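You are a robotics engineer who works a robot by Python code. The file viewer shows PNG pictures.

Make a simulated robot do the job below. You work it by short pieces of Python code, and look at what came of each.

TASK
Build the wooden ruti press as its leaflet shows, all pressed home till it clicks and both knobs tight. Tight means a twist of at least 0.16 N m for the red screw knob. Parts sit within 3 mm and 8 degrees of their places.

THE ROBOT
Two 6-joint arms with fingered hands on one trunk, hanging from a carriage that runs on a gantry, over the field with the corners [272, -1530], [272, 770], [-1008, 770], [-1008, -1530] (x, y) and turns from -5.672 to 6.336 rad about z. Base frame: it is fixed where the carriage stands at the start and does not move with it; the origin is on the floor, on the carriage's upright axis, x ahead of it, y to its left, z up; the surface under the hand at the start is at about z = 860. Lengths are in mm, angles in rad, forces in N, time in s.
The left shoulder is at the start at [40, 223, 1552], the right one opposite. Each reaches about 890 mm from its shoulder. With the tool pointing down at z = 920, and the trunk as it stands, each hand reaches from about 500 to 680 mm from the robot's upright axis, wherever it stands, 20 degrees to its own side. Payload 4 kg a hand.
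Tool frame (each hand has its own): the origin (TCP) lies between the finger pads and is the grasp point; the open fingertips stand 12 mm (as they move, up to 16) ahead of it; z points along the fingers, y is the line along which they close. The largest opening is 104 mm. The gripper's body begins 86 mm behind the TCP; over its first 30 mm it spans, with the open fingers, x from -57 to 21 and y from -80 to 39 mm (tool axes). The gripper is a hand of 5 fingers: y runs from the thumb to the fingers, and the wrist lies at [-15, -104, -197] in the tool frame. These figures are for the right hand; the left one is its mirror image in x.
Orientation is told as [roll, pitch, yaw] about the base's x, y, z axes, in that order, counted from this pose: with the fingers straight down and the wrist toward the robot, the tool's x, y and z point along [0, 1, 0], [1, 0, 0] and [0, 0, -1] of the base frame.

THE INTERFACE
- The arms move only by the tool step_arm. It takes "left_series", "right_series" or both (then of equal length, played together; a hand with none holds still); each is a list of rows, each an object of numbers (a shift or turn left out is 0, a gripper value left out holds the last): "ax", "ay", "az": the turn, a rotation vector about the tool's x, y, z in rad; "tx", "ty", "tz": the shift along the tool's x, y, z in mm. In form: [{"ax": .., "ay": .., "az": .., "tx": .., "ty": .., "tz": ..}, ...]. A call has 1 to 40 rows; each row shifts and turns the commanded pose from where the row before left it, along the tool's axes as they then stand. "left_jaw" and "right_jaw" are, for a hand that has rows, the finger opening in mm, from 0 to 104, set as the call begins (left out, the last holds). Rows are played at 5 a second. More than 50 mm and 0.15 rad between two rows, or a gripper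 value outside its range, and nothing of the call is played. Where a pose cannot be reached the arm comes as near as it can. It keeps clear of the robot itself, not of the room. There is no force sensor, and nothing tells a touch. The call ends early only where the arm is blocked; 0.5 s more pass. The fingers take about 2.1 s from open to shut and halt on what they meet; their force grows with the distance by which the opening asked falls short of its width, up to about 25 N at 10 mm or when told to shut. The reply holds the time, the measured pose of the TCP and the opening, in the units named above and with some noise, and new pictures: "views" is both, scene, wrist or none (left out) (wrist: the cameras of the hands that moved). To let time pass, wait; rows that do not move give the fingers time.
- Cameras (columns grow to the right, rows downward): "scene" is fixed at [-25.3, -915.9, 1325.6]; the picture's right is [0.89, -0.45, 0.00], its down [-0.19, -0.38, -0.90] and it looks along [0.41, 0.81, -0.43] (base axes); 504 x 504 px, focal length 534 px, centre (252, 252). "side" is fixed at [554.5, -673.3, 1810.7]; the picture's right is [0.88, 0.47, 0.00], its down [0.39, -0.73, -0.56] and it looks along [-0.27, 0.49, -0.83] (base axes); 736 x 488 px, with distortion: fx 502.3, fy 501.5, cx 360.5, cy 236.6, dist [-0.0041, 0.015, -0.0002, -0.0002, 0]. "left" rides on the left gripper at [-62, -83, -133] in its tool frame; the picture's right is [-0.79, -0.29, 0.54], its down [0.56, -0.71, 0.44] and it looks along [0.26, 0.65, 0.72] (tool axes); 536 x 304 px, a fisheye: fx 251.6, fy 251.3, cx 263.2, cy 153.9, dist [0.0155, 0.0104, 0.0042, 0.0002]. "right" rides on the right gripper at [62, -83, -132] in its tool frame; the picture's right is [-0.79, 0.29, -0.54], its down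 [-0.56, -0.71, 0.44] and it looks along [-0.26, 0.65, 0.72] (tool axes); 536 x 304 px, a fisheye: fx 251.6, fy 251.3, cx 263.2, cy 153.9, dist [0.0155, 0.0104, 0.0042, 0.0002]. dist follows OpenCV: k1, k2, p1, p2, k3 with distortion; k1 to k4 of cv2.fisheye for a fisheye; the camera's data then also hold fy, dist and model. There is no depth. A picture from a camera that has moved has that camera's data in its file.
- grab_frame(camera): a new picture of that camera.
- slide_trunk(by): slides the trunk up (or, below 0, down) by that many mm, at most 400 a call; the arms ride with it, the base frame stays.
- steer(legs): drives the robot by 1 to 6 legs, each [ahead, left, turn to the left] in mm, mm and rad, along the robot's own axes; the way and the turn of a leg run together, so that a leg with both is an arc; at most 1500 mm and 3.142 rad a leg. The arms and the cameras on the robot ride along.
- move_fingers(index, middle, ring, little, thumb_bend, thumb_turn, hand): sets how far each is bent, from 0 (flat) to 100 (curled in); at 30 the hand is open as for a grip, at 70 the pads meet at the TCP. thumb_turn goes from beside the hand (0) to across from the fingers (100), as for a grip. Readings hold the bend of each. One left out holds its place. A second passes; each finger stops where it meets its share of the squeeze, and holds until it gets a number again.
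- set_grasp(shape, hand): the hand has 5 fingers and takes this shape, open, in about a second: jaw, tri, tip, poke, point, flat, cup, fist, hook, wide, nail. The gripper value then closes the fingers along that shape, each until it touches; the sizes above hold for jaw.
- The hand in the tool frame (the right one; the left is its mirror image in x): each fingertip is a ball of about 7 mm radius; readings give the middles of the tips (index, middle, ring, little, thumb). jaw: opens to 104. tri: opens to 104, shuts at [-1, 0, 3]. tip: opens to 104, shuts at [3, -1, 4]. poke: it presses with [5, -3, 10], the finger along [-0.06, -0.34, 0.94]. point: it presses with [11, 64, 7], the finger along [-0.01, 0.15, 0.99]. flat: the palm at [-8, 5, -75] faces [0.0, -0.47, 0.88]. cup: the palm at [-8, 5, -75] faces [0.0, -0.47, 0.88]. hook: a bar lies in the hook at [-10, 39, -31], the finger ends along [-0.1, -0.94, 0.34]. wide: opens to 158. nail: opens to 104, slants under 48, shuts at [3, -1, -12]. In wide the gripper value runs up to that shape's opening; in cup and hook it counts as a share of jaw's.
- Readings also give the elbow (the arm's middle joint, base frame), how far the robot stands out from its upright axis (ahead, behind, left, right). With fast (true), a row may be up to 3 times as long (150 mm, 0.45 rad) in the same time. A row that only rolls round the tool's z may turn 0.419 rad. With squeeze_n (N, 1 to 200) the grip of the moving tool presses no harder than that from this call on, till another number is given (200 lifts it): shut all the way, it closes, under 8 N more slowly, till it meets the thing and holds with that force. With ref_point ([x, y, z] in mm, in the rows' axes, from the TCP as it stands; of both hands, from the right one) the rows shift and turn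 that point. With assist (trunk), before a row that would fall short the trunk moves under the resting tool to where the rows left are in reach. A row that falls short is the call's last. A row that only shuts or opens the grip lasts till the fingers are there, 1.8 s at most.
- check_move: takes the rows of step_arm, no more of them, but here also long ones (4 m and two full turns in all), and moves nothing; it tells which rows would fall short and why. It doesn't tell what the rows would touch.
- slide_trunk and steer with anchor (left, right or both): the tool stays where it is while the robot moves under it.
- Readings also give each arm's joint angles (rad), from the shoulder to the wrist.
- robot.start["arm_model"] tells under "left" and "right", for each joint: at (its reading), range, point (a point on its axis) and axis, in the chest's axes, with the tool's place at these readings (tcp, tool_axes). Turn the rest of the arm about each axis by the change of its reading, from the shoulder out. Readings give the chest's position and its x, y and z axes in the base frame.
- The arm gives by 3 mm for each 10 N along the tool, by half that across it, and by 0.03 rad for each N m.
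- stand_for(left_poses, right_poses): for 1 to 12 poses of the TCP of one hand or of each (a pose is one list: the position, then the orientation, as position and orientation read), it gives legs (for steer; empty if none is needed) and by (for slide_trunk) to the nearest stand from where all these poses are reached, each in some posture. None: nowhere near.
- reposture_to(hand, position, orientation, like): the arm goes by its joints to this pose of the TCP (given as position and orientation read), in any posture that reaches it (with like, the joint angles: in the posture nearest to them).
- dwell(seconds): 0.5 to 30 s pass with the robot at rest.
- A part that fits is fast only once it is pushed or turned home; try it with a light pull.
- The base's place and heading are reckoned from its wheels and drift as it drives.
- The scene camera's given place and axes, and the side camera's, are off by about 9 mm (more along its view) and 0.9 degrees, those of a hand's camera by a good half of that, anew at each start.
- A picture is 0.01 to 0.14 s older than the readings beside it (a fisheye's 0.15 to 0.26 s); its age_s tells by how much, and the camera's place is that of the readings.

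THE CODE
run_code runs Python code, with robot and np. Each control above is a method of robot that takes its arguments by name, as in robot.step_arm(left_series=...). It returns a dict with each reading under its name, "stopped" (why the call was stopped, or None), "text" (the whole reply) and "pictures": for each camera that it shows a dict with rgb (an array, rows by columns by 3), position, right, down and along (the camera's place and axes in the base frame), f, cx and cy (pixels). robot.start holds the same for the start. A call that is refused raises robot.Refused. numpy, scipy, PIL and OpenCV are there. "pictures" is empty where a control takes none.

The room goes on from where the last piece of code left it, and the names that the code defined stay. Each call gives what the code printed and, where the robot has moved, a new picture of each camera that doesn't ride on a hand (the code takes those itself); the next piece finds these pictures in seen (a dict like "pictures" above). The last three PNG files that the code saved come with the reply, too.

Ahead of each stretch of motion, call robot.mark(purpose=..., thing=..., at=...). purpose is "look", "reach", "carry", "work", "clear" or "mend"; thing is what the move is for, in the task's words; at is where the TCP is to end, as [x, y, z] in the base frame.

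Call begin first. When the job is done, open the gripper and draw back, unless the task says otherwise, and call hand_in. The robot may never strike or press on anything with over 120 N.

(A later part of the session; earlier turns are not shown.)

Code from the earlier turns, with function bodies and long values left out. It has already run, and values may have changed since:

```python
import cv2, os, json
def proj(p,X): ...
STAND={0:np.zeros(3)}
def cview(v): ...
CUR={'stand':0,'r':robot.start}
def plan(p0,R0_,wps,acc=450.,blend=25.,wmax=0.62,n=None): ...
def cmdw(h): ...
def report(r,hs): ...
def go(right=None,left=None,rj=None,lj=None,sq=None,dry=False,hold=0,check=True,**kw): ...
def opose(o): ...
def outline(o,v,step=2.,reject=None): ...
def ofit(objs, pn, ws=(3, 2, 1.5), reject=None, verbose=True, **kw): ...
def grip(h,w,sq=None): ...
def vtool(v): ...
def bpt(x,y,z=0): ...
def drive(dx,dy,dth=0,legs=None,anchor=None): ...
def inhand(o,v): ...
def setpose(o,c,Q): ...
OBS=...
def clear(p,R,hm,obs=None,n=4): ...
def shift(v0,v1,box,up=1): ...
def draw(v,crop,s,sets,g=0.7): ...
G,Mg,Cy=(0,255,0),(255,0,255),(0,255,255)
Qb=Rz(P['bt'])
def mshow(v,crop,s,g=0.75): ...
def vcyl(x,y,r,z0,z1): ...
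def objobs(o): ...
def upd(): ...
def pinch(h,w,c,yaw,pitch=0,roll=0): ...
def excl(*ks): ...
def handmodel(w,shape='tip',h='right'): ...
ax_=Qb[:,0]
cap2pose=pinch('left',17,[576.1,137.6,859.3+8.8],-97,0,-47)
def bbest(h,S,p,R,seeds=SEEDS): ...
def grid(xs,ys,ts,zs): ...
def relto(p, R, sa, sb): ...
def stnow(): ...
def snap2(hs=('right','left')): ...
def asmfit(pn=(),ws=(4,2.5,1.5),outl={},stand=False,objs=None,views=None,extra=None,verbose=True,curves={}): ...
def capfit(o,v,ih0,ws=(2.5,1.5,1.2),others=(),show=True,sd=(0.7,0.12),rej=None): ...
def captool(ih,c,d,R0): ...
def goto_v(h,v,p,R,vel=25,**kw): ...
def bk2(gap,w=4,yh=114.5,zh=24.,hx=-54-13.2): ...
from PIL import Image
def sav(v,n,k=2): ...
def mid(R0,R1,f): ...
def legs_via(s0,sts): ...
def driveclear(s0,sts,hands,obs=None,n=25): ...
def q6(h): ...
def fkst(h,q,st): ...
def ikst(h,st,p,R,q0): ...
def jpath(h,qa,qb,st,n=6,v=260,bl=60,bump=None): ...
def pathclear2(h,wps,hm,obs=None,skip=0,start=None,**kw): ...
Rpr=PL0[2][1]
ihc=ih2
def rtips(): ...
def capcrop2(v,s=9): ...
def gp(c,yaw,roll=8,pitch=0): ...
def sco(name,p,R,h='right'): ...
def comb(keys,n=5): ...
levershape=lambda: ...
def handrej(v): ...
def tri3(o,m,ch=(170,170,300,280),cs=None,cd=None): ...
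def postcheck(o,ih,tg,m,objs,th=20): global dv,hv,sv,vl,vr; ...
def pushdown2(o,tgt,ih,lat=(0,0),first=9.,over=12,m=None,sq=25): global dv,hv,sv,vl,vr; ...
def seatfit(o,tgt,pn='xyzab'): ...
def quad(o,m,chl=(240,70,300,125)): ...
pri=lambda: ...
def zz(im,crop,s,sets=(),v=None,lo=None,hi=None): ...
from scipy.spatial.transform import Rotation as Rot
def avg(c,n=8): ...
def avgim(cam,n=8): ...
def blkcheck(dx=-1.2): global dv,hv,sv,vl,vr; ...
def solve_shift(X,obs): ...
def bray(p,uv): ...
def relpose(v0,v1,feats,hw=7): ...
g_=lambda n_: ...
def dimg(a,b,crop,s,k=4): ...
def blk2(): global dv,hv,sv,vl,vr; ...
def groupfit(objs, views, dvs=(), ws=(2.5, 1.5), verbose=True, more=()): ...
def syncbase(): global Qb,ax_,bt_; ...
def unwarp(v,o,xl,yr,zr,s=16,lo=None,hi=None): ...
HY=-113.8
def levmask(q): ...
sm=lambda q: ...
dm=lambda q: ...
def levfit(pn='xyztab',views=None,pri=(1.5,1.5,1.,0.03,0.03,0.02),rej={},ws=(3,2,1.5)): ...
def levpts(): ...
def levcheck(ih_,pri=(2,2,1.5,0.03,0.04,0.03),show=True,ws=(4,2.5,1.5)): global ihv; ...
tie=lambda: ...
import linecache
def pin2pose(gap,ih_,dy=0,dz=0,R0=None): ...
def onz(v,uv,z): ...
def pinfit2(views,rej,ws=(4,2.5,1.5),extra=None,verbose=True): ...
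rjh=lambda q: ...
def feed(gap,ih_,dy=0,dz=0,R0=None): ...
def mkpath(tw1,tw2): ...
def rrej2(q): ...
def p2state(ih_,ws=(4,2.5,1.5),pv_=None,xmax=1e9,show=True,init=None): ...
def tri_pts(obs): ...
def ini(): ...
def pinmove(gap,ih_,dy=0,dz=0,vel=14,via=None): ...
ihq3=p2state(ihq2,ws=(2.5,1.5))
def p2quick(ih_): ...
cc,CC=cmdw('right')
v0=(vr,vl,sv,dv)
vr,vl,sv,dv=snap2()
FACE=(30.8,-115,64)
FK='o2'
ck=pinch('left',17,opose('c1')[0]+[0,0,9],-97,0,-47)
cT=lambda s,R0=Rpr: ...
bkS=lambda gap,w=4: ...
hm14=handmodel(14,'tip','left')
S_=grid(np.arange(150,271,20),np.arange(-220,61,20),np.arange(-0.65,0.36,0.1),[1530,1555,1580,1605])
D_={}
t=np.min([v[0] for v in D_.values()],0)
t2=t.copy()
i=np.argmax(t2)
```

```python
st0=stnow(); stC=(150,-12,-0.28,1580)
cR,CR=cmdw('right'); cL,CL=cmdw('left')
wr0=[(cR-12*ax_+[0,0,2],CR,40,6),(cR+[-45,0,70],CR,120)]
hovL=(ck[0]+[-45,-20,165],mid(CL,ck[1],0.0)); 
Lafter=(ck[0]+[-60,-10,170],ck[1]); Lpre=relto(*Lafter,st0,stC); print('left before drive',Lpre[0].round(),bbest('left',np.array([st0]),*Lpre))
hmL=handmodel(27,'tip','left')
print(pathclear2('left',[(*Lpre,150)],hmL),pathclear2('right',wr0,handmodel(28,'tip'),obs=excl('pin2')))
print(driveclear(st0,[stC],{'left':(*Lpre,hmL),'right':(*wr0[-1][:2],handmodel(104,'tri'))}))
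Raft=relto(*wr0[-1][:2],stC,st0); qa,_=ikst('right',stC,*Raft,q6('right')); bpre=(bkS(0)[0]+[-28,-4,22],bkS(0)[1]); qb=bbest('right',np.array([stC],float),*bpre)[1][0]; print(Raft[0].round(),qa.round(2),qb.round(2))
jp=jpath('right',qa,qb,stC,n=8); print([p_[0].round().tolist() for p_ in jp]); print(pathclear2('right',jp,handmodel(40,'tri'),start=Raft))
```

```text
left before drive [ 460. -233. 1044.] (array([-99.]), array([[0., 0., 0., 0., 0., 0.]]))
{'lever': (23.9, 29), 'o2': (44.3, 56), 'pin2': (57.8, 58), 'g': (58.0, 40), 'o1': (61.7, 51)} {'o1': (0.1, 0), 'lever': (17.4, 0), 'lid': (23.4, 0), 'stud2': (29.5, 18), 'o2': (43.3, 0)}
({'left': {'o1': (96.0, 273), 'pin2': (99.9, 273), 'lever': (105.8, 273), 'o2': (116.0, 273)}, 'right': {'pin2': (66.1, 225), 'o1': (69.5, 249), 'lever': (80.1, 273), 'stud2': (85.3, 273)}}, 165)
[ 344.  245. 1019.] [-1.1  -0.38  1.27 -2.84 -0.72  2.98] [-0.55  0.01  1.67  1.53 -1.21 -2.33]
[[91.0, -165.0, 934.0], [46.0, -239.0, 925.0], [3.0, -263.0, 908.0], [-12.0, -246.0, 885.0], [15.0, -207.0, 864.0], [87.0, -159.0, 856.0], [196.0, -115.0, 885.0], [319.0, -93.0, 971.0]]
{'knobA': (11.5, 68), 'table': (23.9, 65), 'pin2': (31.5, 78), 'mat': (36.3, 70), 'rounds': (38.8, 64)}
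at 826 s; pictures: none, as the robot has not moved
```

```python
Lpre=relto(*Lafter,stC,st0); print('left before drive',Lpre[0].round(),bbest('left',np.array([st0]),*Lpre))
print(pathclear2('left',[(*Lpre,150)],hmL))
print(driveclear(st0,[stC],{'left':(*Lpre,hmL),'right':(*wr0[-1][:2],handmodel(104,'tri'))}))
Raft=relto(*wr0[-1][:2],st0,stC); qa,E_=ikst('right',stC,*Raft,q6('right')); print(Raft[0].round(),qa.round(2),E_,qb.round(2))
jp=jpath('right',qa,qb,stC,n=8); print([p_[0].round().tolist() for p_ in jp]); print(pathclear2('right',jp,handmodel(40,'tri'),start=Raft))
q=q6('left')
for p_,R_ in plan(cL,CL,[(*Lpre,150)],n=6): q,E_=ikst('left',st0,p_,R_,q); print(q.round(2),E_.round(1))
```

```text
left before drive [ 482.  496. 1044.] (array([0.154]), array([[-0.683,  0.282,  2.092,  1.134, -0.509, -1.98 ]]))
{'shelf': (80.7, 24), 'rails': (99.3, 0), 'mat2': (99.7, 0), 'table': (107.7, 0), 'box': (126.8, 79)}
({'left': {'lever': (108.6, -12), 'lid': (114.3, -12), 'k1': (118.8, -12), 'capA': (119.3, -12)}, 'right': {'pin2': (66.1, 225), 'o1': (69.5, 249), 'lever': (80.1, 273), 'stud2': (85.3, 273)}}, 165)
[ 222. -394. 1019.] [-0.85 -0.06  1.94 -0.8  -0.88  2.35] 0.16096576772264326 [-0.55  0.01  1.67  1.53 -1.21 -2.33]
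[[203.0, -353.0, 969.0], [187.0, -303.0, 935.0], [178.0, -254.0, 916.0], [179.0, -210.0, 908.0], [192.0, -171.0, 907.0], [222.0, -138.0, 914.0], [265.0, -110.0, 934.0], [319.0, -93.0, 971.0]]
{'table': (28.5, 48), 'knobA': (28.6, 59), 'mat': (30.6, 52), 'pin2': (31.4, 76), 'rounds': (31.7, 53)}
[-0.14  0.08  1.59  1.12 -1.64 -1.06] 0.1
[-0.28  0.13  1.83  1.05 -1.48 -1.16] 0.3
[-0.41  0.17  1.99  0.98 -1.27 -1.3 ] 0.2
[-0.53  0.21  2.08  0.95 -1.   -1.48] 0.2
[-0.64  0.24  2.11  1.   -0.71 -1.73] 0.0
[-0.68  0.28  2.09  1.13 -0.51 -1.98] 0.2
at 826 s; pictures: none, as the robot has not moved
```

```python
robot.mark(purpose='clear',thing='short pin',at=[float(x) for x in wr0[-1][0]])
go(right=[(cR-0.8*ax_,CR,5)],rj=27,hold=2,sq=200)
cR,CR=cmdw('right'); wr0=[(cR-10*ax_+[0,0,4],CR,40,6),(cR+[-45,0,70],CR,130)]
go(right=wr0,left=[(*Lpre,150)])
r_=robot.set_grasp(shape='tri',hand='right'); report(r_,['right'])
robot.mark(purpose='reach',thing='red cap',at=[float(x) for x in ck[0]])
r_=drive(0,0,legs=legs_via(stnow(),[stC])); print(r_['stopped'],stnow())
vr,vl,sv,dv=snap2(); sav(vl,'a.png',2)
```

```text
r t=827.9 pos [365.8 -82.2 948.3] err [ 1.  -0.4 -1.1] roterr [0.02 0.12 0.21] w 29.3 chest 1580
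r t=832.1 pos [ 320.8  -82.6 1018.6] err [ 1.  -0.8 -0.8] roterr [0.02 0.12 0.21] w 29.3 chest 1580
l t=832.1 pos [ 484.1  495.7 1044.6] err [ 1.7 -0.3  0.7] roterr [-0.07  0.05  0.27] w 27.2 chest 1580
r t=833.0 pos [ 320.7  -82.4 1018.6] err [ 0.9 -0.6 -0.8] roterr [0.02 0.12 0.21] w 93.7 chest 1580
r t=835.4 pos [ 221.5 -399.2 1020.8] err [ 0.3 -0.2 -0.2] roterr [0.01 0.06 0.1 ] w 96.4 chest 1579
l t=835.4 pos [ 514.9  125.1 1044.5] err [0.5 0.  0.2] roterr [-0.04  0.02  0.14] w 27.2 chest 1579
carriage [149.4, -16.7, -0.275]
None (np.float64(148.13112528922966), np.float64(-16.990820668763977), np.float64(-0.2795893308211593), np.float64(1578.8))
at 842 s; pictures: scene, side, a.png
```

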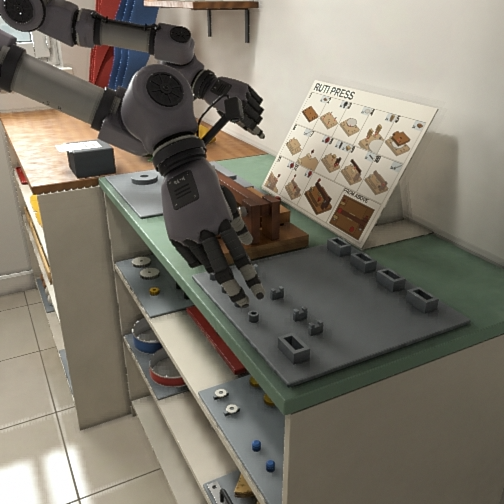

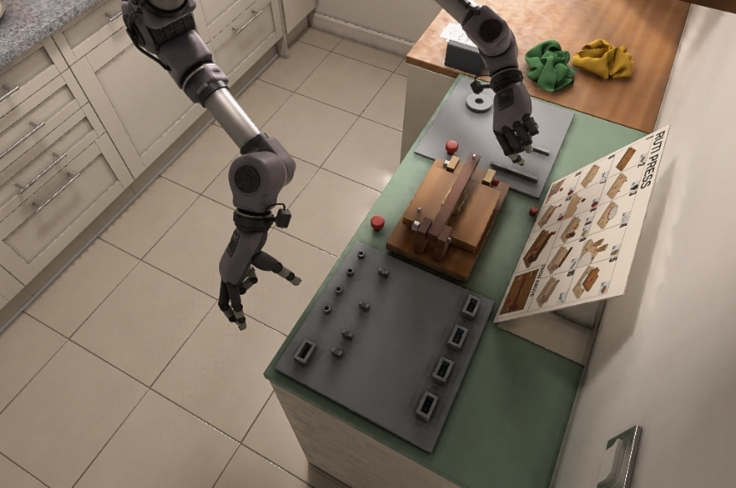

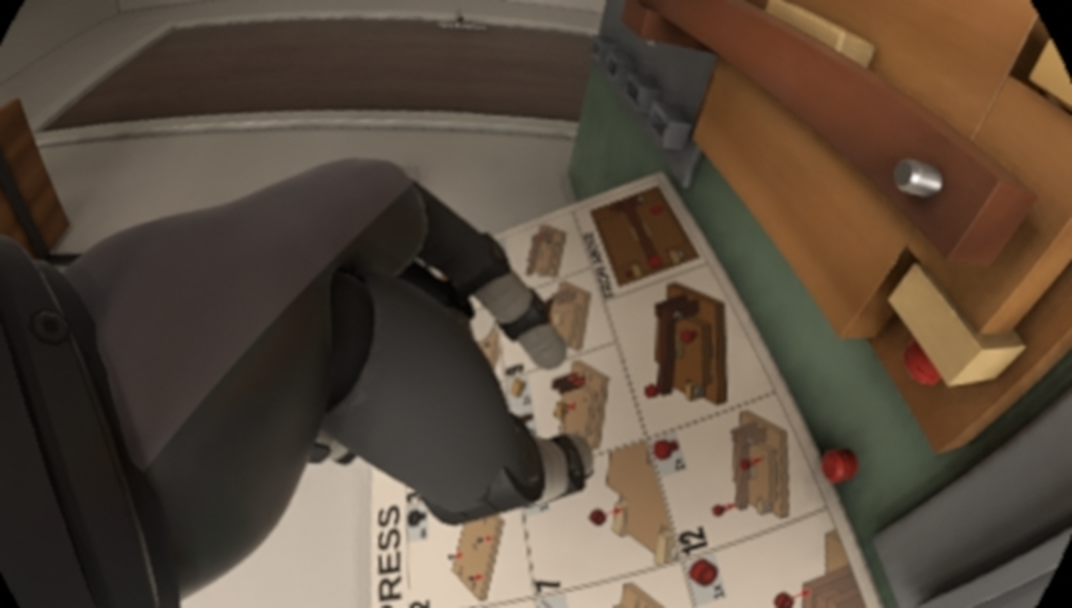

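```python
setpose('v',bpt(0.3,-115-HY-0.3,51.8),Qb); upd(); OBS['lever']=objobs('v')
asmfit(ws=(8,5,3),stand=True,views=[vl],verbose=False); asmfit(ws=(2.5,1.5),stand=True,views=[vl]); print(STAND[CUR['stand']],(vtool(vl)[0]-cmdw('left')[0]).round(1))
a=mshow(vl,(290,0,536,260),4)
for X_ in outline('c1',vl,step=1.5)()[0]:
    u=proj(cview(vl),X_[None])[0]; cv2.circle(a,(int((u[0]-290+.5)*4),int((u[1]+.5)*4)),1,(0,255,255),-1)
Image.fromarray(a).save('a.png')
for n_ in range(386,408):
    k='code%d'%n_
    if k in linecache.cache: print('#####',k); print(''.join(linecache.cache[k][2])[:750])
```

```text
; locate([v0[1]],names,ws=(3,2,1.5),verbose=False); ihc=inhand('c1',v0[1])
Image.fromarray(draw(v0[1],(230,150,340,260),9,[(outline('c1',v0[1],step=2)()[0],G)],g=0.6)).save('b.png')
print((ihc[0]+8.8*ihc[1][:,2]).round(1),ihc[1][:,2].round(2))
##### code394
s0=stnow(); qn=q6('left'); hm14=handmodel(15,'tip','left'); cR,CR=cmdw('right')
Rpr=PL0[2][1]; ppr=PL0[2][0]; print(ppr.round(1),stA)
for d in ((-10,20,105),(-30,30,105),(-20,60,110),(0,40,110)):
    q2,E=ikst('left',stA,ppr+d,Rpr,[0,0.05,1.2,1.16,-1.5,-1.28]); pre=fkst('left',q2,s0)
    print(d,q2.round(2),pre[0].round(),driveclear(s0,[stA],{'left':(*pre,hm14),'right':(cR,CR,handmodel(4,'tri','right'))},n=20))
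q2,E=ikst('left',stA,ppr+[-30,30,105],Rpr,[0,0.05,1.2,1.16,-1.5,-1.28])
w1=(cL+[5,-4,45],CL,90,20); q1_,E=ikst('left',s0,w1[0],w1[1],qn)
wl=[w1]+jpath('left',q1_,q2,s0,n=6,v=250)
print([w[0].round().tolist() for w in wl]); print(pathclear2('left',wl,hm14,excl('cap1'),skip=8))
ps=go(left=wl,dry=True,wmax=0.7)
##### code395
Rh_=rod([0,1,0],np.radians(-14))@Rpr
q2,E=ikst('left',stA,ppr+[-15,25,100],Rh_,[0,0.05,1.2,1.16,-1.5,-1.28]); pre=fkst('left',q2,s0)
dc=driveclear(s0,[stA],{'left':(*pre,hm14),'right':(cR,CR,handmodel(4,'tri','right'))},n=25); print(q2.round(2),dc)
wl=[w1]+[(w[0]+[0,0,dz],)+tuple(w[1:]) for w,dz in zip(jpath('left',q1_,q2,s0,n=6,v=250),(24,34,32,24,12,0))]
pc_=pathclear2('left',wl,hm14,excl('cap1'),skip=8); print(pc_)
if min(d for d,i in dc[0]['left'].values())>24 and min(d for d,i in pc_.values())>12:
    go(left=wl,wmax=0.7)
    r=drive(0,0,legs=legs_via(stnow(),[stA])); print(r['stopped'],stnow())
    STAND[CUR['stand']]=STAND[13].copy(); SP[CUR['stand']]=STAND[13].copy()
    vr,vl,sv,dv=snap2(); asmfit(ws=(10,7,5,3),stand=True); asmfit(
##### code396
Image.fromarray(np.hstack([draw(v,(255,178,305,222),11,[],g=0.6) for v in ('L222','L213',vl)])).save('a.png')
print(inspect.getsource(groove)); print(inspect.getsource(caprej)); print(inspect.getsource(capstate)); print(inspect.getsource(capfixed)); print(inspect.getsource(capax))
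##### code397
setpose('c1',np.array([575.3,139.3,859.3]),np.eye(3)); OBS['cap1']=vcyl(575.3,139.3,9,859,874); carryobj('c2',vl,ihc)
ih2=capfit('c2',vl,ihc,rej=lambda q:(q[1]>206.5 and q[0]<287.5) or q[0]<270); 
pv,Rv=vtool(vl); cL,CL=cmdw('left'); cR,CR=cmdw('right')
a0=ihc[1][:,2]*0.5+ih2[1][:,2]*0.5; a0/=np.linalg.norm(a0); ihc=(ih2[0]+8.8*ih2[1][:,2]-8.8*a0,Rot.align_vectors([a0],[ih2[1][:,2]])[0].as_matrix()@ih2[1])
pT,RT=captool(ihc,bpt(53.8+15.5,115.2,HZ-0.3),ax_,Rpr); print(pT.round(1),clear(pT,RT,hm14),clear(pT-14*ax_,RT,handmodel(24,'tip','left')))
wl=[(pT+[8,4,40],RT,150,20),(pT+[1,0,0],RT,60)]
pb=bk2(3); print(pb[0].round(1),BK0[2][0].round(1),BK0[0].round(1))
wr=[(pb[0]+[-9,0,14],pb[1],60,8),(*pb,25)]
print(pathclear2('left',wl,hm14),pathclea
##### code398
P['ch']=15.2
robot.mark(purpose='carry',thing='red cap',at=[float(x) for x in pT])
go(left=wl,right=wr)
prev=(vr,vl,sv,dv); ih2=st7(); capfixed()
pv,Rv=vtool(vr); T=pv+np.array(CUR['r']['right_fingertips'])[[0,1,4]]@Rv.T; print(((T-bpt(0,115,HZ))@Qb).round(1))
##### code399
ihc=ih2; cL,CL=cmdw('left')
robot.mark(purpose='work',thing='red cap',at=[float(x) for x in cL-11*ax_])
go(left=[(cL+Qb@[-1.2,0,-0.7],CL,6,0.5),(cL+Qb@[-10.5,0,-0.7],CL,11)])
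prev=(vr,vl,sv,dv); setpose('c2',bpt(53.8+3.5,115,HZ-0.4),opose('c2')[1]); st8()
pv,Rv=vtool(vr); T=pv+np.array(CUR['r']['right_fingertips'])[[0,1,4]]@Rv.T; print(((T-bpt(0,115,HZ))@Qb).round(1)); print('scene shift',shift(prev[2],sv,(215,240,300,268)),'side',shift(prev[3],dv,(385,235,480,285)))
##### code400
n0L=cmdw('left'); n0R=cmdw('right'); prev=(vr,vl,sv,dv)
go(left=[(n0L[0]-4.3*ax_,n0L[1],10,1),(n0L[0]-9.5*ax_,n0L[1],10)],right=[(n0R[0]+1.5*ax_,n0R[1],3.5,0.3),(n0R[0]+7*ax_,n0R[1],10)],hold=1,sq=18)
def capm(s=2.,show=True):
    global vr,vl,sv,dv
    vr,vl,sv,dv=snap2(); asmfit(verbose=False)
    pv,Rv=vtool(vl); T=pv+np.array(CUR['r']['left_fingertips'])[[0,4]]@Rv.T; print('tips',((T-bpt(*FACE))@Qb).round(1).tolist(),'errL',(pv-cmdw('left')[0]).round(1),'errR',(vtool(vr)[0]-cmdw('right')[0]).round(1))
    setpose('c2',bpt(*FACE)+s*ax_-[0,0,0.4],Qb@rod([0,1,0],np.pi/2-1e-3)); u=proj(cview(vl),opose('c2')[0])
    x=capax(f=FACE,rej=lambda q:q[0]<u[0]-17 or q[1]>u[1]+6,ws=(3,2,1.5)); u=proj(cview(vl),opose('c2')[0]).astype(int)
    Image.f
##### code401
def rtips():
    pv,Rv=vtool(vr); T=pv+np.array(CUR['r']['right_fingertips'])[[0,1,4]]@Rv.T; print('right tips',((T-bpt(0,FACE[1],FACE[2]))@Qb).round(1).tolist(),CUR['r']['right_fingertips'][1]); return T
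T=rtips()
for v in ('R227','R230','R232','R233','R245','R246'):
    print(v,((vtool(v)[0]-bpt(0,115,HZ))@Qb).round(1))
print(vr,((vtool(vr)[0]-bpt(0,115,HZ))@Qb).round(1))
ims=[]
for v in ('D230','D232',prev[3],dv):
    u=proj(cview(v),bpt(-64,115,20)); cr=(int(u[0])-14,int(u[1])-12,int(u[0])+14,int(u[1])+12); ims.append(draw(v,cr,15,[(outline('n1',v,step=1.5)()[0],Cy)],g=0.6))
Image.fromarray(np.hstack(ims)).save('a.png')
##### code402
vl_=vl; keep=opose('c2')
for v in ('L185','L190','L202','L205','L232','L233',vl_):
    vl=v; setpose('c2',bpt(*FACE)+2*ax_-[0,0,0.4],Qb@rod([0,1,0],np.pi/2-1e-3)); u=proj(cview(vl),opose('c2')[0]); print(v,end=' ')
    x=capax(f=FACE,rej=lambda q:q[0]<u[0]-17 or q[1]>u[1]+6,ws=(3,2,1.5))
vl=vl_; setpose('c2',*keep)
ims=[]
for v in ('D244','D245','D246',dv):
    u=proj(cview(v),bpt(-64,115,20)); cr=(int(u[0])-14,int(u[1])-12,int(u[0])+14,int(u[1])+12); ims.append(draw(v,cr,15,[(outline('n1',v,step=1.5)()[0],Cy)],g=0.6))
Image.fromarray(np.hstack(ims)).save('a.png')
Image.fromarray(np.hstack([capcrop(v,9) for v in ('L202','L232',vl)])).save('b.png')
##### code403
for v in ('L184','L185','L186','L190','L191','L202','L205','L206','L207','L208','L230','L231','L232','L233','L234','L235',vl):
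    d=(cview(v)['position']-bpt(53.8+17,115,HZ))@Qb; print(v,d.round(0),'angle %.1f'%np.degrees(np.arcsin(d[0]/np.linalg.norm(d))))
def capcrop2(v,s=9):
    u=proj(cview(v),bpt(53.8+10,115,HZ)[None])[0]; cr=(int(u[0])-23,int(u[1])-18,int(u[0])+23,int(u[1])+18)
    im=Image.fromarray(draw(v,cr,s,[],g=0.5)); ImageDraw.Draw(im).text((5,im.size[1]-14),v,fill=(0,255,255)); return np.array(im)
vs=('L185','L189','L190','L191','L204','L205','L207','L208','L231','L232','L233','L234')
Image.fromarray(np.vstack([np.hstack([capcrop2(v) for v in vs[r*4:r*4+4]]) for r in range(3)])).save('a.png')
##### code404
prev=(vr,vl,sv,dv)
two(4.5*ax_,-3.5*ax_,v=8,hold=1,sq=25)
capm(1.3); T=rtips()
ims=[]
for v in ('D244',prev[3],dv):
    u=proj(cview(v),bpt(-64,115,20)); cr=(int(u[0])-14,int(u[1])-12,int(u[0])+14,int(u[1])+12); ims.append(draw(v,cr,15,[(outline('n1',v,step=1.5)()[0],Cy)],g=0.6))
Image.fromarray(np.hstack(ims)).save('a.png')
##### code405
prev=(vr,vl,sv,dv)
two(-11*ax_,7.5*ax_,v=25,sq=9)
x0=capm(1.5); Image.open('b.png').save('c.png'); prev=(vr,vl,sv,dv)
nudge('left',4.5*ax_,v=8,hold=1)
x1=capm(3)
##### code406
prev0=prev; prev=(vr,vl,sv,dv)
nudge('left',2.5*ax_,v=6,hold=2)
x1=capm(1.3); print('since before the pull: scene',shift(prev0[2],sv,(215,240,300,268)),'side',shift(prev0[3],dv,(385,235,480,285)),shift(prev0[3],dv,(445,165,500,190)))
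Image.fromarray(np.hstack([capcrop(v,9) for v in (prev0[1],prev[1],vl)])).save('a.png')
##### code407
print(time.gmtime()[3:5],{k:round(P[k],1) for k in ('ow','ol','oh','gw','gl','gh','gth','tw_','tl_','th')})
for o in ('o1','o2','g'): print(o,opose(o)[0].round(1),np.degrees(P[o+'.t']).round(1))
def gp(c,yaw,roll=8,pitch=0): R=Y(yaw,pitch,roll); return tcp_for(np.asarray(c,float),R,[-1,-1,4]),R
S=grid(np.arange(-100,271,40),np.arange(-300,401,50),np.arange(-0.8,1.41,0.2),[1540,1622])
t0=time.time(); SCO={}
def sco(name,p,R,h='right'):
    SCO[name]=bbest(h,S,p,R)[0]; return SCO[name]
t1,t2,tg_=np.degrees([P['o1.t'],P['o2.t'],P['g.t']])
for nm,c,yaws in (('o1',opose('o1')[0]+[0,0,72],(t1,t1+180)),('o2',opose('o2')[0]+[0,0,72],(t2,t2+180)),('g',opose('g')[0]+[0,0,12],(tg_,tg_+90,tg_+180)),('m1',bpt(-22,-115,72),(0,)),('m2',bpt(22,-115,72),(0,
at 842 s; pictures: a.png
```

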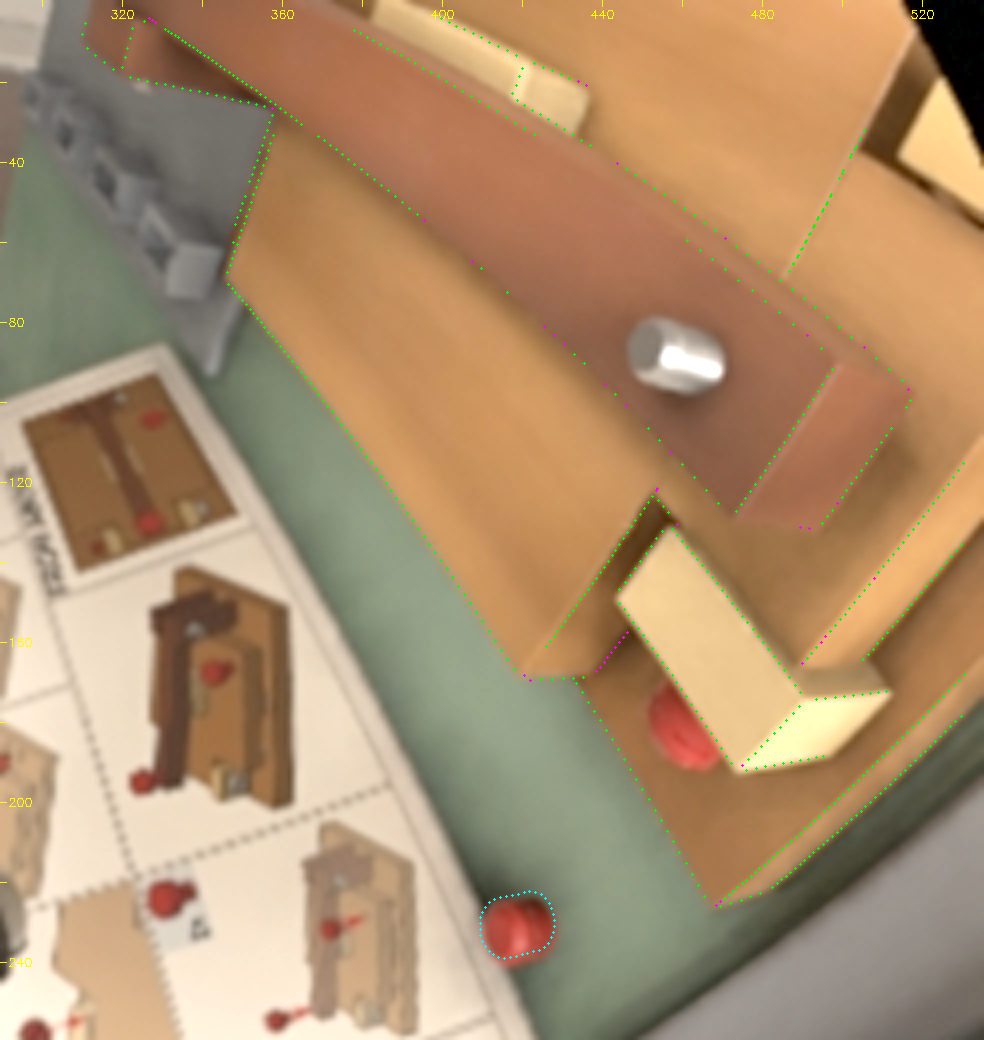

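```python
sN=stnow(); cR,CR=cmdw('right'); cL,CL=cmdw('left')
ofit({'c1':[vl,dv]},['c1.x','c1.y'],ws=(3,2,1.5)); print(opose('c1')[0]); c1=opose('c1')[0]; OBS['cap1']=vcyl(c1[0],c1[1],9,859,874.5)
ck=pinch('left',17,c1+[0,0,9],-97,0,-47)
bpre=(bkS(0)[0]+[-24,-3,18],bkS(0)[1]); qb=bbest('right',np.array([sN],float),*bpre)[1][0]
jp=jpath('right',q6('right'),qb,sN,n=8,v=240); wr=[(w[0]+[0,0,dz],)+tuple(w[1:]) for w,dz in zip(jp,(30,50,58,60,56,46,28,0))]; wr[-1]=(wr[-1][0],wr[-1][1],110)
wl=[(ck[0]+[-14,0,70],ck[1],110,25),(ck[0]+[-5,0,32],ck[1],70)]
print(pathclear2('right',wr,handmodel(40,'tri')),pathclear2('left',wl,handmodel(27,'tip','left')))
robot.mark(purpose='reach',thing='red cap',at=[float(x) for x in ck[0]])
go(right=wr,left=wl,rj=4,lj=26,wmax=0.68)
vr,vl,sv,dv=snap2(); asmfit(ws=(5,3,1.5)); sav(vl,'a.png',2); sav(vr,'b.png',2)
```

```text
n 41 med px 0.18 c1.x=575.9(0.21) c1.y=140.8(0.15)
{'c1@L304': 28, 'c1@D304': 11}
[575.902 140.756 859.3  ]
{'pin2': (26.1, 79), 'o1': (36.7, 79), 'knobA': (50.9, 74), 'base': (51.5, 76), 'lid': (52.4, 77)} {'cap1': (20.3, 79), 'lid': (22.6, 79), 'leaf': (25.6, 79), 'mat2': (26.8, 79), 'table': (32.4, 79)}
r t=850.0 pos [321.6 -91.  964.2] err [-1.1  0.9 -3.2] roterr [ 0.1  -0.01  0.24] w 3.2 chest 1579
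l t=850.0 pos [570.9 143.1 906. ] err [1.  1.6 0.1] roterr [-0.17  0.06 -0.04] w 27.2 chest 1579
n 1122 med px 0.34 
{'L@R305': 193, 'Bs@R305': 203, 'k1@R305': 7, 'k2@R305': 19, 'o1@R305': 62, 'o2@R305': 51, 'g@R305': 26, 'v@R305': 105, 'L@L305': 75, 'Bs@L305': 242, 'k1@L305': 127} {'R305': [1.3, -0.5, 0.7], 'L305': [-0.1, -1.6, 0.2]}
at 850 s; pictures: scene, side, a.png, b.png
```

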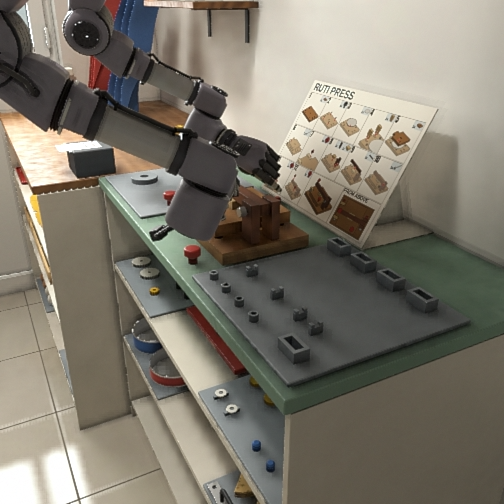

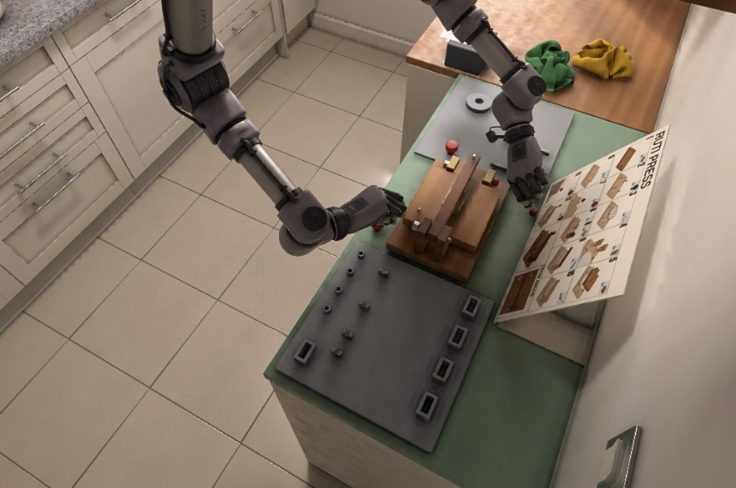

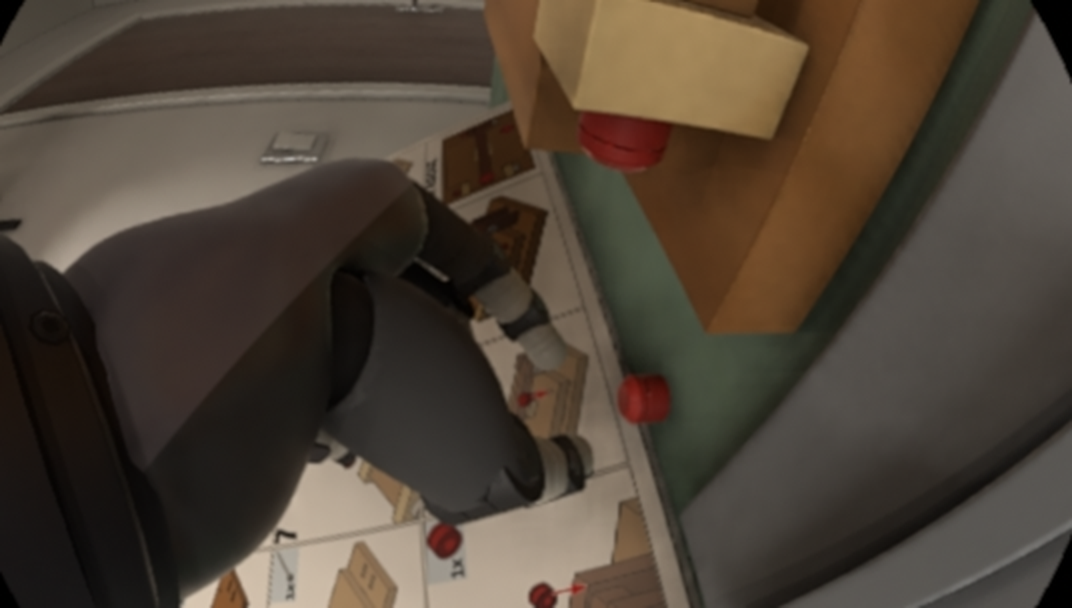

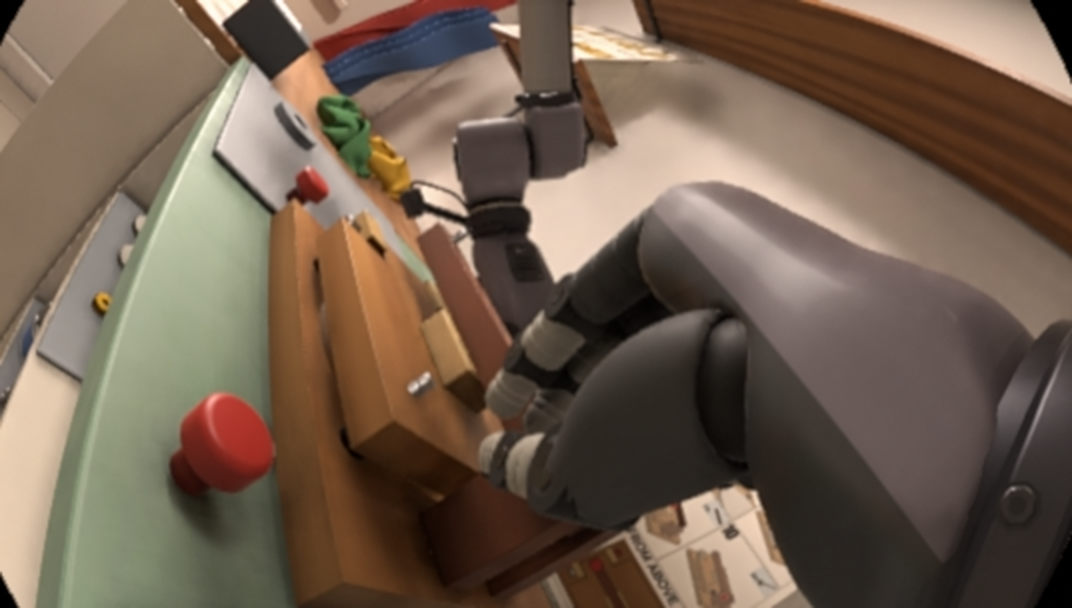

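```python
ofit({'c1':[vl,'L304',dv,'D304']},['c1.x','c1.y'],ws=(3,2,1.5)); c1=opose('c1')[0]; print(c1); OBS['cap1']=vcyl(c1[0],c1[1],9,859,874.5)
ck=pinch('left',17,c1+[0,0,9],-97,0,-47); print(clear(*ck,handmodel(26,'tip','left'),n=8)); print((vtool(vl)[0]-cmdw('left')[0]).round(1))
u=proj(cview(vl),c1[None])[0].astype(int); Image.fromarray(draw(vl,(u[0]-45,u[1]-30,u[0]+25,u[1]+30),14,[(outline('c1',vl,step=1.5)()[0],G)],g=0.6)).save('a.png')
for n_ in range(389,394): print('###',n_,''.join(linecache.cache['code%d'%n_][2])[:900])
```

```text
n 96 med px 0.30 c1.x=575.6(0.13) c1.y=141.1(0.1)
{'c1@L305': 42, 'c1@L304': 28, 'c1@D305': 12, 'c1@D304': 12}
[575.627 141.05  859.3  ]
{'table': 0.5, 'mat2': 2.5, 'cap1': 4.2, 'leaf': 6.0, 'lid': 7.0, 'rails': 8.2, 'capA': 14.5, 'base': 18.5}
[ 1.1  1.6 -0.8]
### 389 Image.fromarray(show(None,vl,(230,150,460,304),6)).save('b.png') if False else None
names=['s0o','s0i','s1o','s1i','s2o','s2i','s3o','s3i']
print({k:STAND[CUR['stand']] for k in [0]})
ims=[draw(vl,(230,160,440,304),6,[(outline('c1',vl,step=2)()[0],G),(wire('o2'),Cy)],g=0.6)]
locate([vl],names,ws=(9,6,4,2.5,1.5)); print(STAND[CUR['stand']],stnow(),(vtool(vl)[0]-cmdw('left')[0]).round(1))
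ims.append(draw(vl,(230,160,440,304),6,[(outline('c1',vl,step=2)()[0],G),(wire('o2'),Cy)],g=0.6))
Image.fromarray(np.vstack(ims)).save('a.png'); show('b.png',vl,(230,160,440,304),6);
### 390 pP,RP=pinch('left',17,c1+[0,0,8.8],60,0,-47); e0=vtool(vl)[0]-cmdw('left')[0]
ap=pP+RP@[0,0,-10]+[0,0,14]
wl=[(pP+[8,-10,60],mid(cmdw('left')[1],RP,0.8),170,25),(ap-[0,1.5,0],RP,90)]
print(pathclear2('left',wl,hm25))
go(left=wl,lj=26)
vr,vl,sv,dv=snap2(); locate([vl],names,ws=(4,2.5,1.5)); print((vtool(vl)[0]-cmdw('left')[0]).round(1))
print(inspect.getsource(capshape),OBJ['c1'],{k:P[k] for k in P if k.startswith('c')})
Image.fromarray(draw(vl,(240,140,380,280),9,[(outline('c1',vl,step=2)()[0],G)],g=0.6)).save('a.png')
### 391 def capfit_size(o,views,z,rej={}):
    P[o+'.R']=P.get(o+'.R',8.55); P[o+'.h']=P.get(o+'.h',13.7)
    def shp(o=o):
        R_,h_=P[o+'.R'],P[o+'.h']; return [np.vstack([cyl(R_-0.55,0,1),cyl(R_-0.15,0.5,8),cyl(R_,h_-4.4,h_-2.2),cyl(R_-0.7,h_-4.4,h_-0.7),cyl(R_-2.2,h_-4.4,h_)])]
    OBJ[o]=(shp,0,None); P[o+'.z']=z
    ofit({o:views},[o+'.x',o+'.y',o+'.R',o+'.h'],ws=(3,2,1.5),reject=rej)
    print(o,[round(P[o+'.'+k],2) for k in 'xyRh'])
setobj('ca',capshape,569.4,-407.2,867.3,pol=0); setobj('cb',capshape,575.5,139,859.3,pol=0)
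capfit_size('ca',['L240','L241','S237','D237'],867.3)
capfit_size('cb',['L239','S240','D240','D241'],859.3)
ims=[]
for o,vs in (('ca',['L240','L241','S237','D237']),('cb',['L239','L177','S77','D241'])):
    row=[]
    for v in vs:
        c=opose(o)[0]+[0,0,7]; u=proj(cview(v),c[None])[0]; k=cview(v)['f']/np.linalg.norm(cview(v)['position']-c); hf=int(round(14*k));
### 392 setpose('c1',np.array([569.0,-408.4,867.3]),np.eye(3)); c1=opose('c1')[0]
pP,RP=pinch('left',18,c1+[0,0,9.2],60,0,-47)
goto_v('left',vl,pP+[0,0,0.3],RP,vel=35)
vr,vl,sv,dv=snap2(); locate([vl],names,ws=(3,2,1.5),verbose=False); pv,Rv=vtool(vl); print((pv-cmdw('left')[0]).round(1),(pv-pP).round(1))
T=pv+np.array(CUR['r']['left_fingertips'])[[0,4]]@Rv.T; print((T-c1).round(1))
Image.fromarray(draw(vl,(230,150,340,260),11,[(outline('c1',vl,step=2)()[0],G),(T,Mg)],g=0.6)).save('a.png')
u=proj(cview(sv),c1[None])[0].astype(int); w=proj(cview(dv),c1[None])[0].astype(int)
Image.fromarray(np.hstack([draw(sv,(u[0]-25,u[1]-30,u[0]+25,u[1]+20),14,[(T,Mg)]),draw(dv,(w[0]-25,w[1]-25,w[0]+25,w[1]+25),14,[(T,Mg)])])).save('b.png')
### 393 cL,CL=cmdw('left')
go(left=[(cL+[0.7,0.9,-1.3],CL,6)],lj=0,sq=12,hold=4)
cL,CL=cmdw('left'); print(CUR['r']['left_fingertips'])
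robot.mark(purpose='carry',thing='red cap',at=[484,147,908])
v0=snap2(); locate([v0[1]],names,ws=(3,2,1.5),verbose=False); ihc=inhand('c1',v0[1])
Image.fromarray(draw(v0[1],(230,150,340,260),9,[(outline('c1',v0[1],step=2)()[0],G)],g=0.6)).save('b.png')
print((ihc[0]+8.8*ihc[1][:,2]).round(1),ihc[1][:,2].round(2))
at 850 s; pictures: a.png
```

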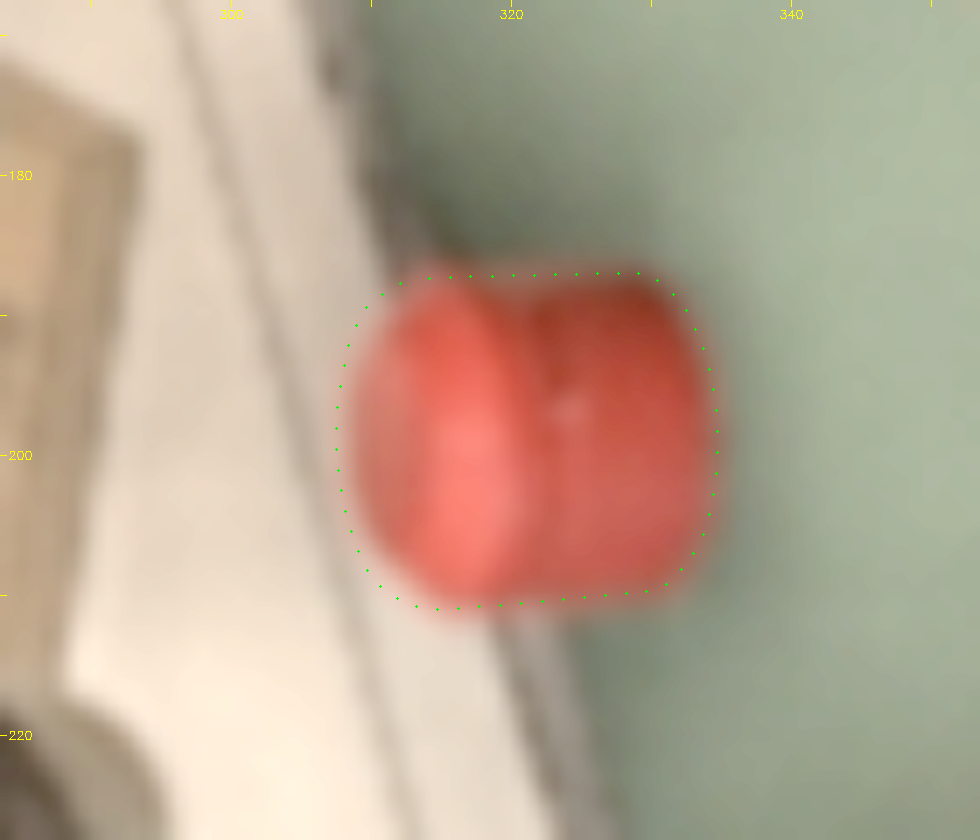

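```python
goto_v('left',vl,ck[0]+[0,-0.3,0.6],ck[1],vel=35)
vr,vl,sv,dv=snap2(); asmfit(verbose=False); pv,Rv=vtool(vl); print((pv-cmdw('left')[0]).round(1),(pv-ck[0]).round(1))
T=pv+np.array(CUR['r']['left_fingertips'])[[0,4]]@Rv.T; print((T-c1).round(1))
Image.fromarray(draw(vl,(230,150,340,260),10,[(outline('c1',vl,step=2)()[0],G),(T,Mg)],g=0.6)).save('a.png')
```

```text
l t=851.4 pos [575.1 141.4 875.5] err [1.6 1.5 0.2] roterr [-0.23 -0.06  0.28] w 27.2 chest 1578
[1.  3.9 1.2] [-0.1  2.   2.7]
[[ -2.6 -18.2  13.4]
 [  1.1  22.8  11.8]]
at 851 s; pictures: scene, side, a.png
```

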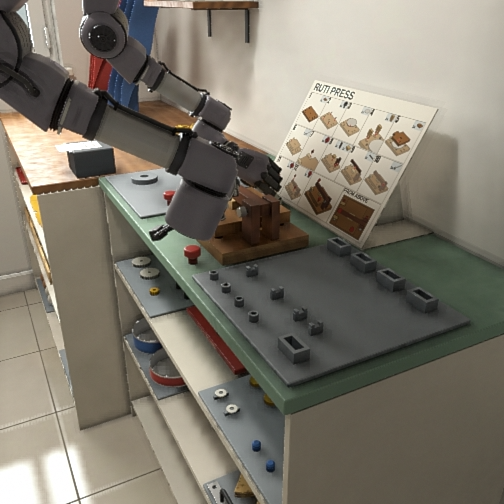

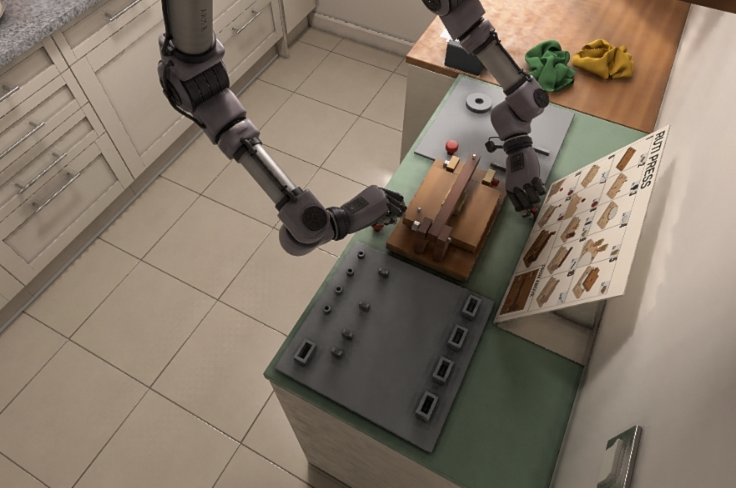

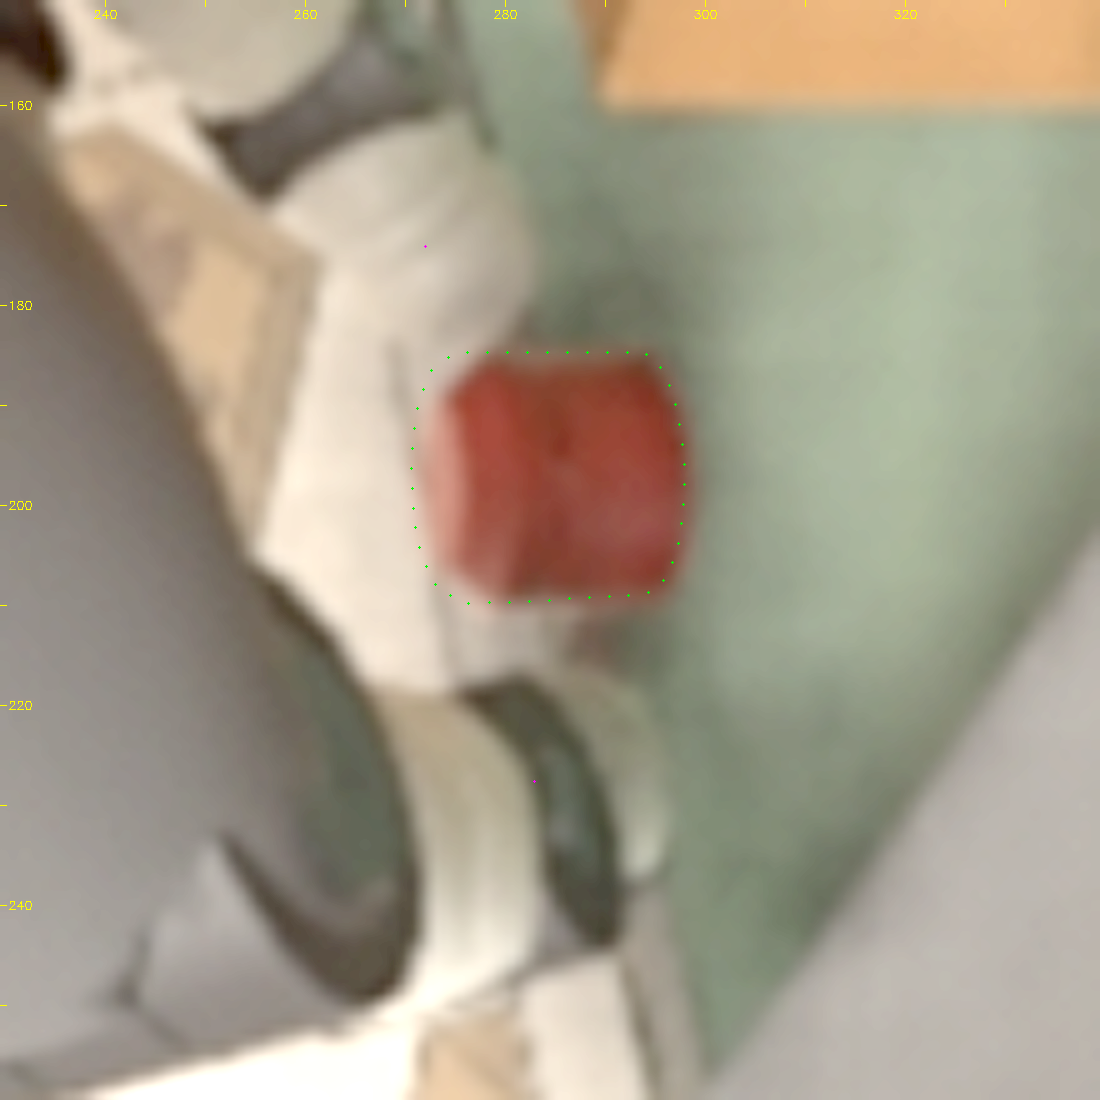

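```python
cL,CL=cmdw('left')
go(left=[(cL+[0.3,-2.4,-3.3],CL,8)])
vr,vl,sv,dv=snap2(); asmfit(verbose=False); pv,Rv=vtool(vl); print((pv-cmdw('left')[0]).round(1),(pv-ck[0]).round(1),'cap centre in tool',((c1+[0,0,8.8]-pv)@Rv).round(1))
T=pv+np.array(CUR['r']['left_fingertips'])[[0,4]]@Rv.T; print((T-c1).round(1))
a=draw(vl,(245,160,325,240),9,[(outline('c1',vl,step=2)()[0],G),(T,Mg)],g=0.6); Image.fromarray(a).save('a.png')
if np.abs(pv-ck[0]).max()<1.5:
    grip('left',0,12); print(CUR['r']['left_fingertips'])
    vr,vl,sv,dv=snap2(); asmfit(verbose=False); ihc=inhand('c1',vl); print((ihc[0]+8.8*ihc[1][:,2]).round(1),ihc[1][:,2].round(2))
    Image.fromarray(np.hstack([a,draw(vl,(245,160,325,240),9,[(outline('c1',vl,step=2)()[0],G)],g=0.6)])).save('a.png')
```

```text
l t=852.4 pos [575.5 139.7 873.1] err [1.7 2.2 1.1] roterr [-0.01 -0.23  0.48] w 25.0 chest 1578
[1.7 1.9 0.7] [ 0.9 -2.4 -1.2] cap centre in tool [-3.  -2.4  3. ]
[[ -1.5 -22.6   9.4]
 [  3.3  19.1   9.9]]
at 852 s; pictures: scene, side, a.png
```

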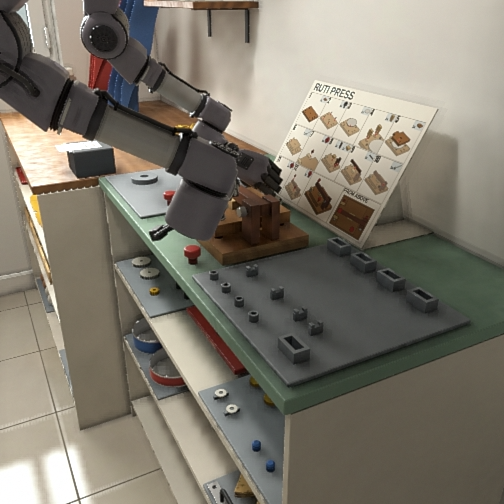

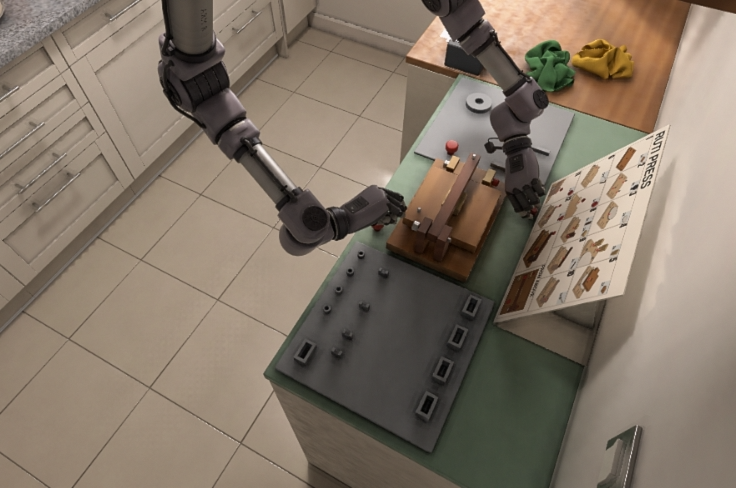

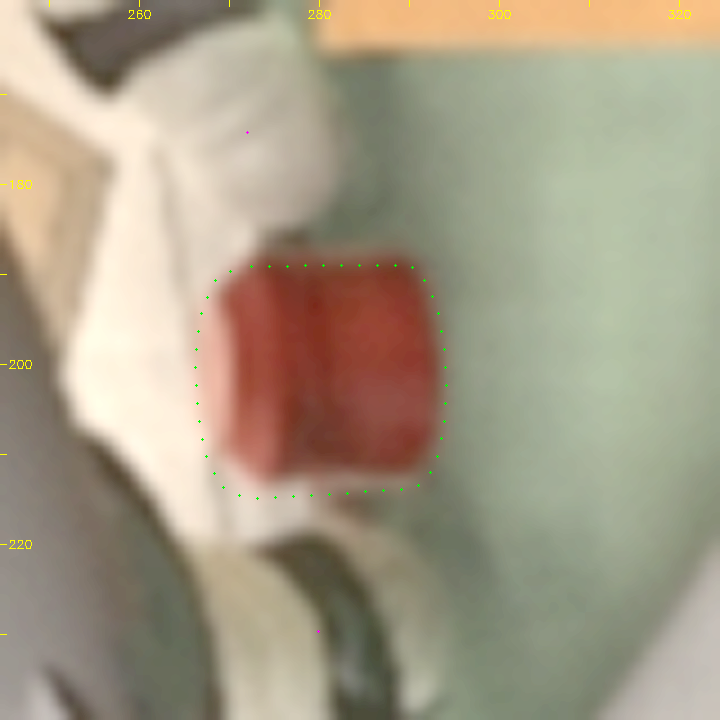

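```python
ih_old=ihc
grip('left',0,12); print(CUR['r']['left_fingertips'])
vr,vl,sv,dv=snap2(); asmfit(verbose=False)
# from here on 'c2' is the cap in hand; the one on the long pin becomes 'c1'
capLong=opose('c2'); spare=opose('c1'); setpose('c1',*capLong); setpose('c2',*spare)
ih0=inhand('c2',vl); ih0=(ih0[0]+[0,1.2,0],ih0[1])
ihc=capfit('c2',vl,ih0,rej=lambda q:(q[1]>206.5 and q[0]<287.5) or q[0]<270)
```

```text
l t=853.1 pos [574.9 138.4 874.1] err [1.1 0.9 2.1] roterr [-0.41 -0.06  0.4 ] w 9.4 chest 1578
[[-6.8, 15.1, 4.7], [10.6, -3.6, -46.5], [26.5, -7.8, -54.7], [42.2, -10.2, -61.9], [0.4, -14.4, 3.9]]
cap centre in tool [-3.69 -0.57  2.09] axis [ 0.681  0.137 -0.719] turn deg [-2. -3.] sd [0.49 0.37 0.26] [1.2 1.2]
at 853 s; pictures: scene, side, c.png
```

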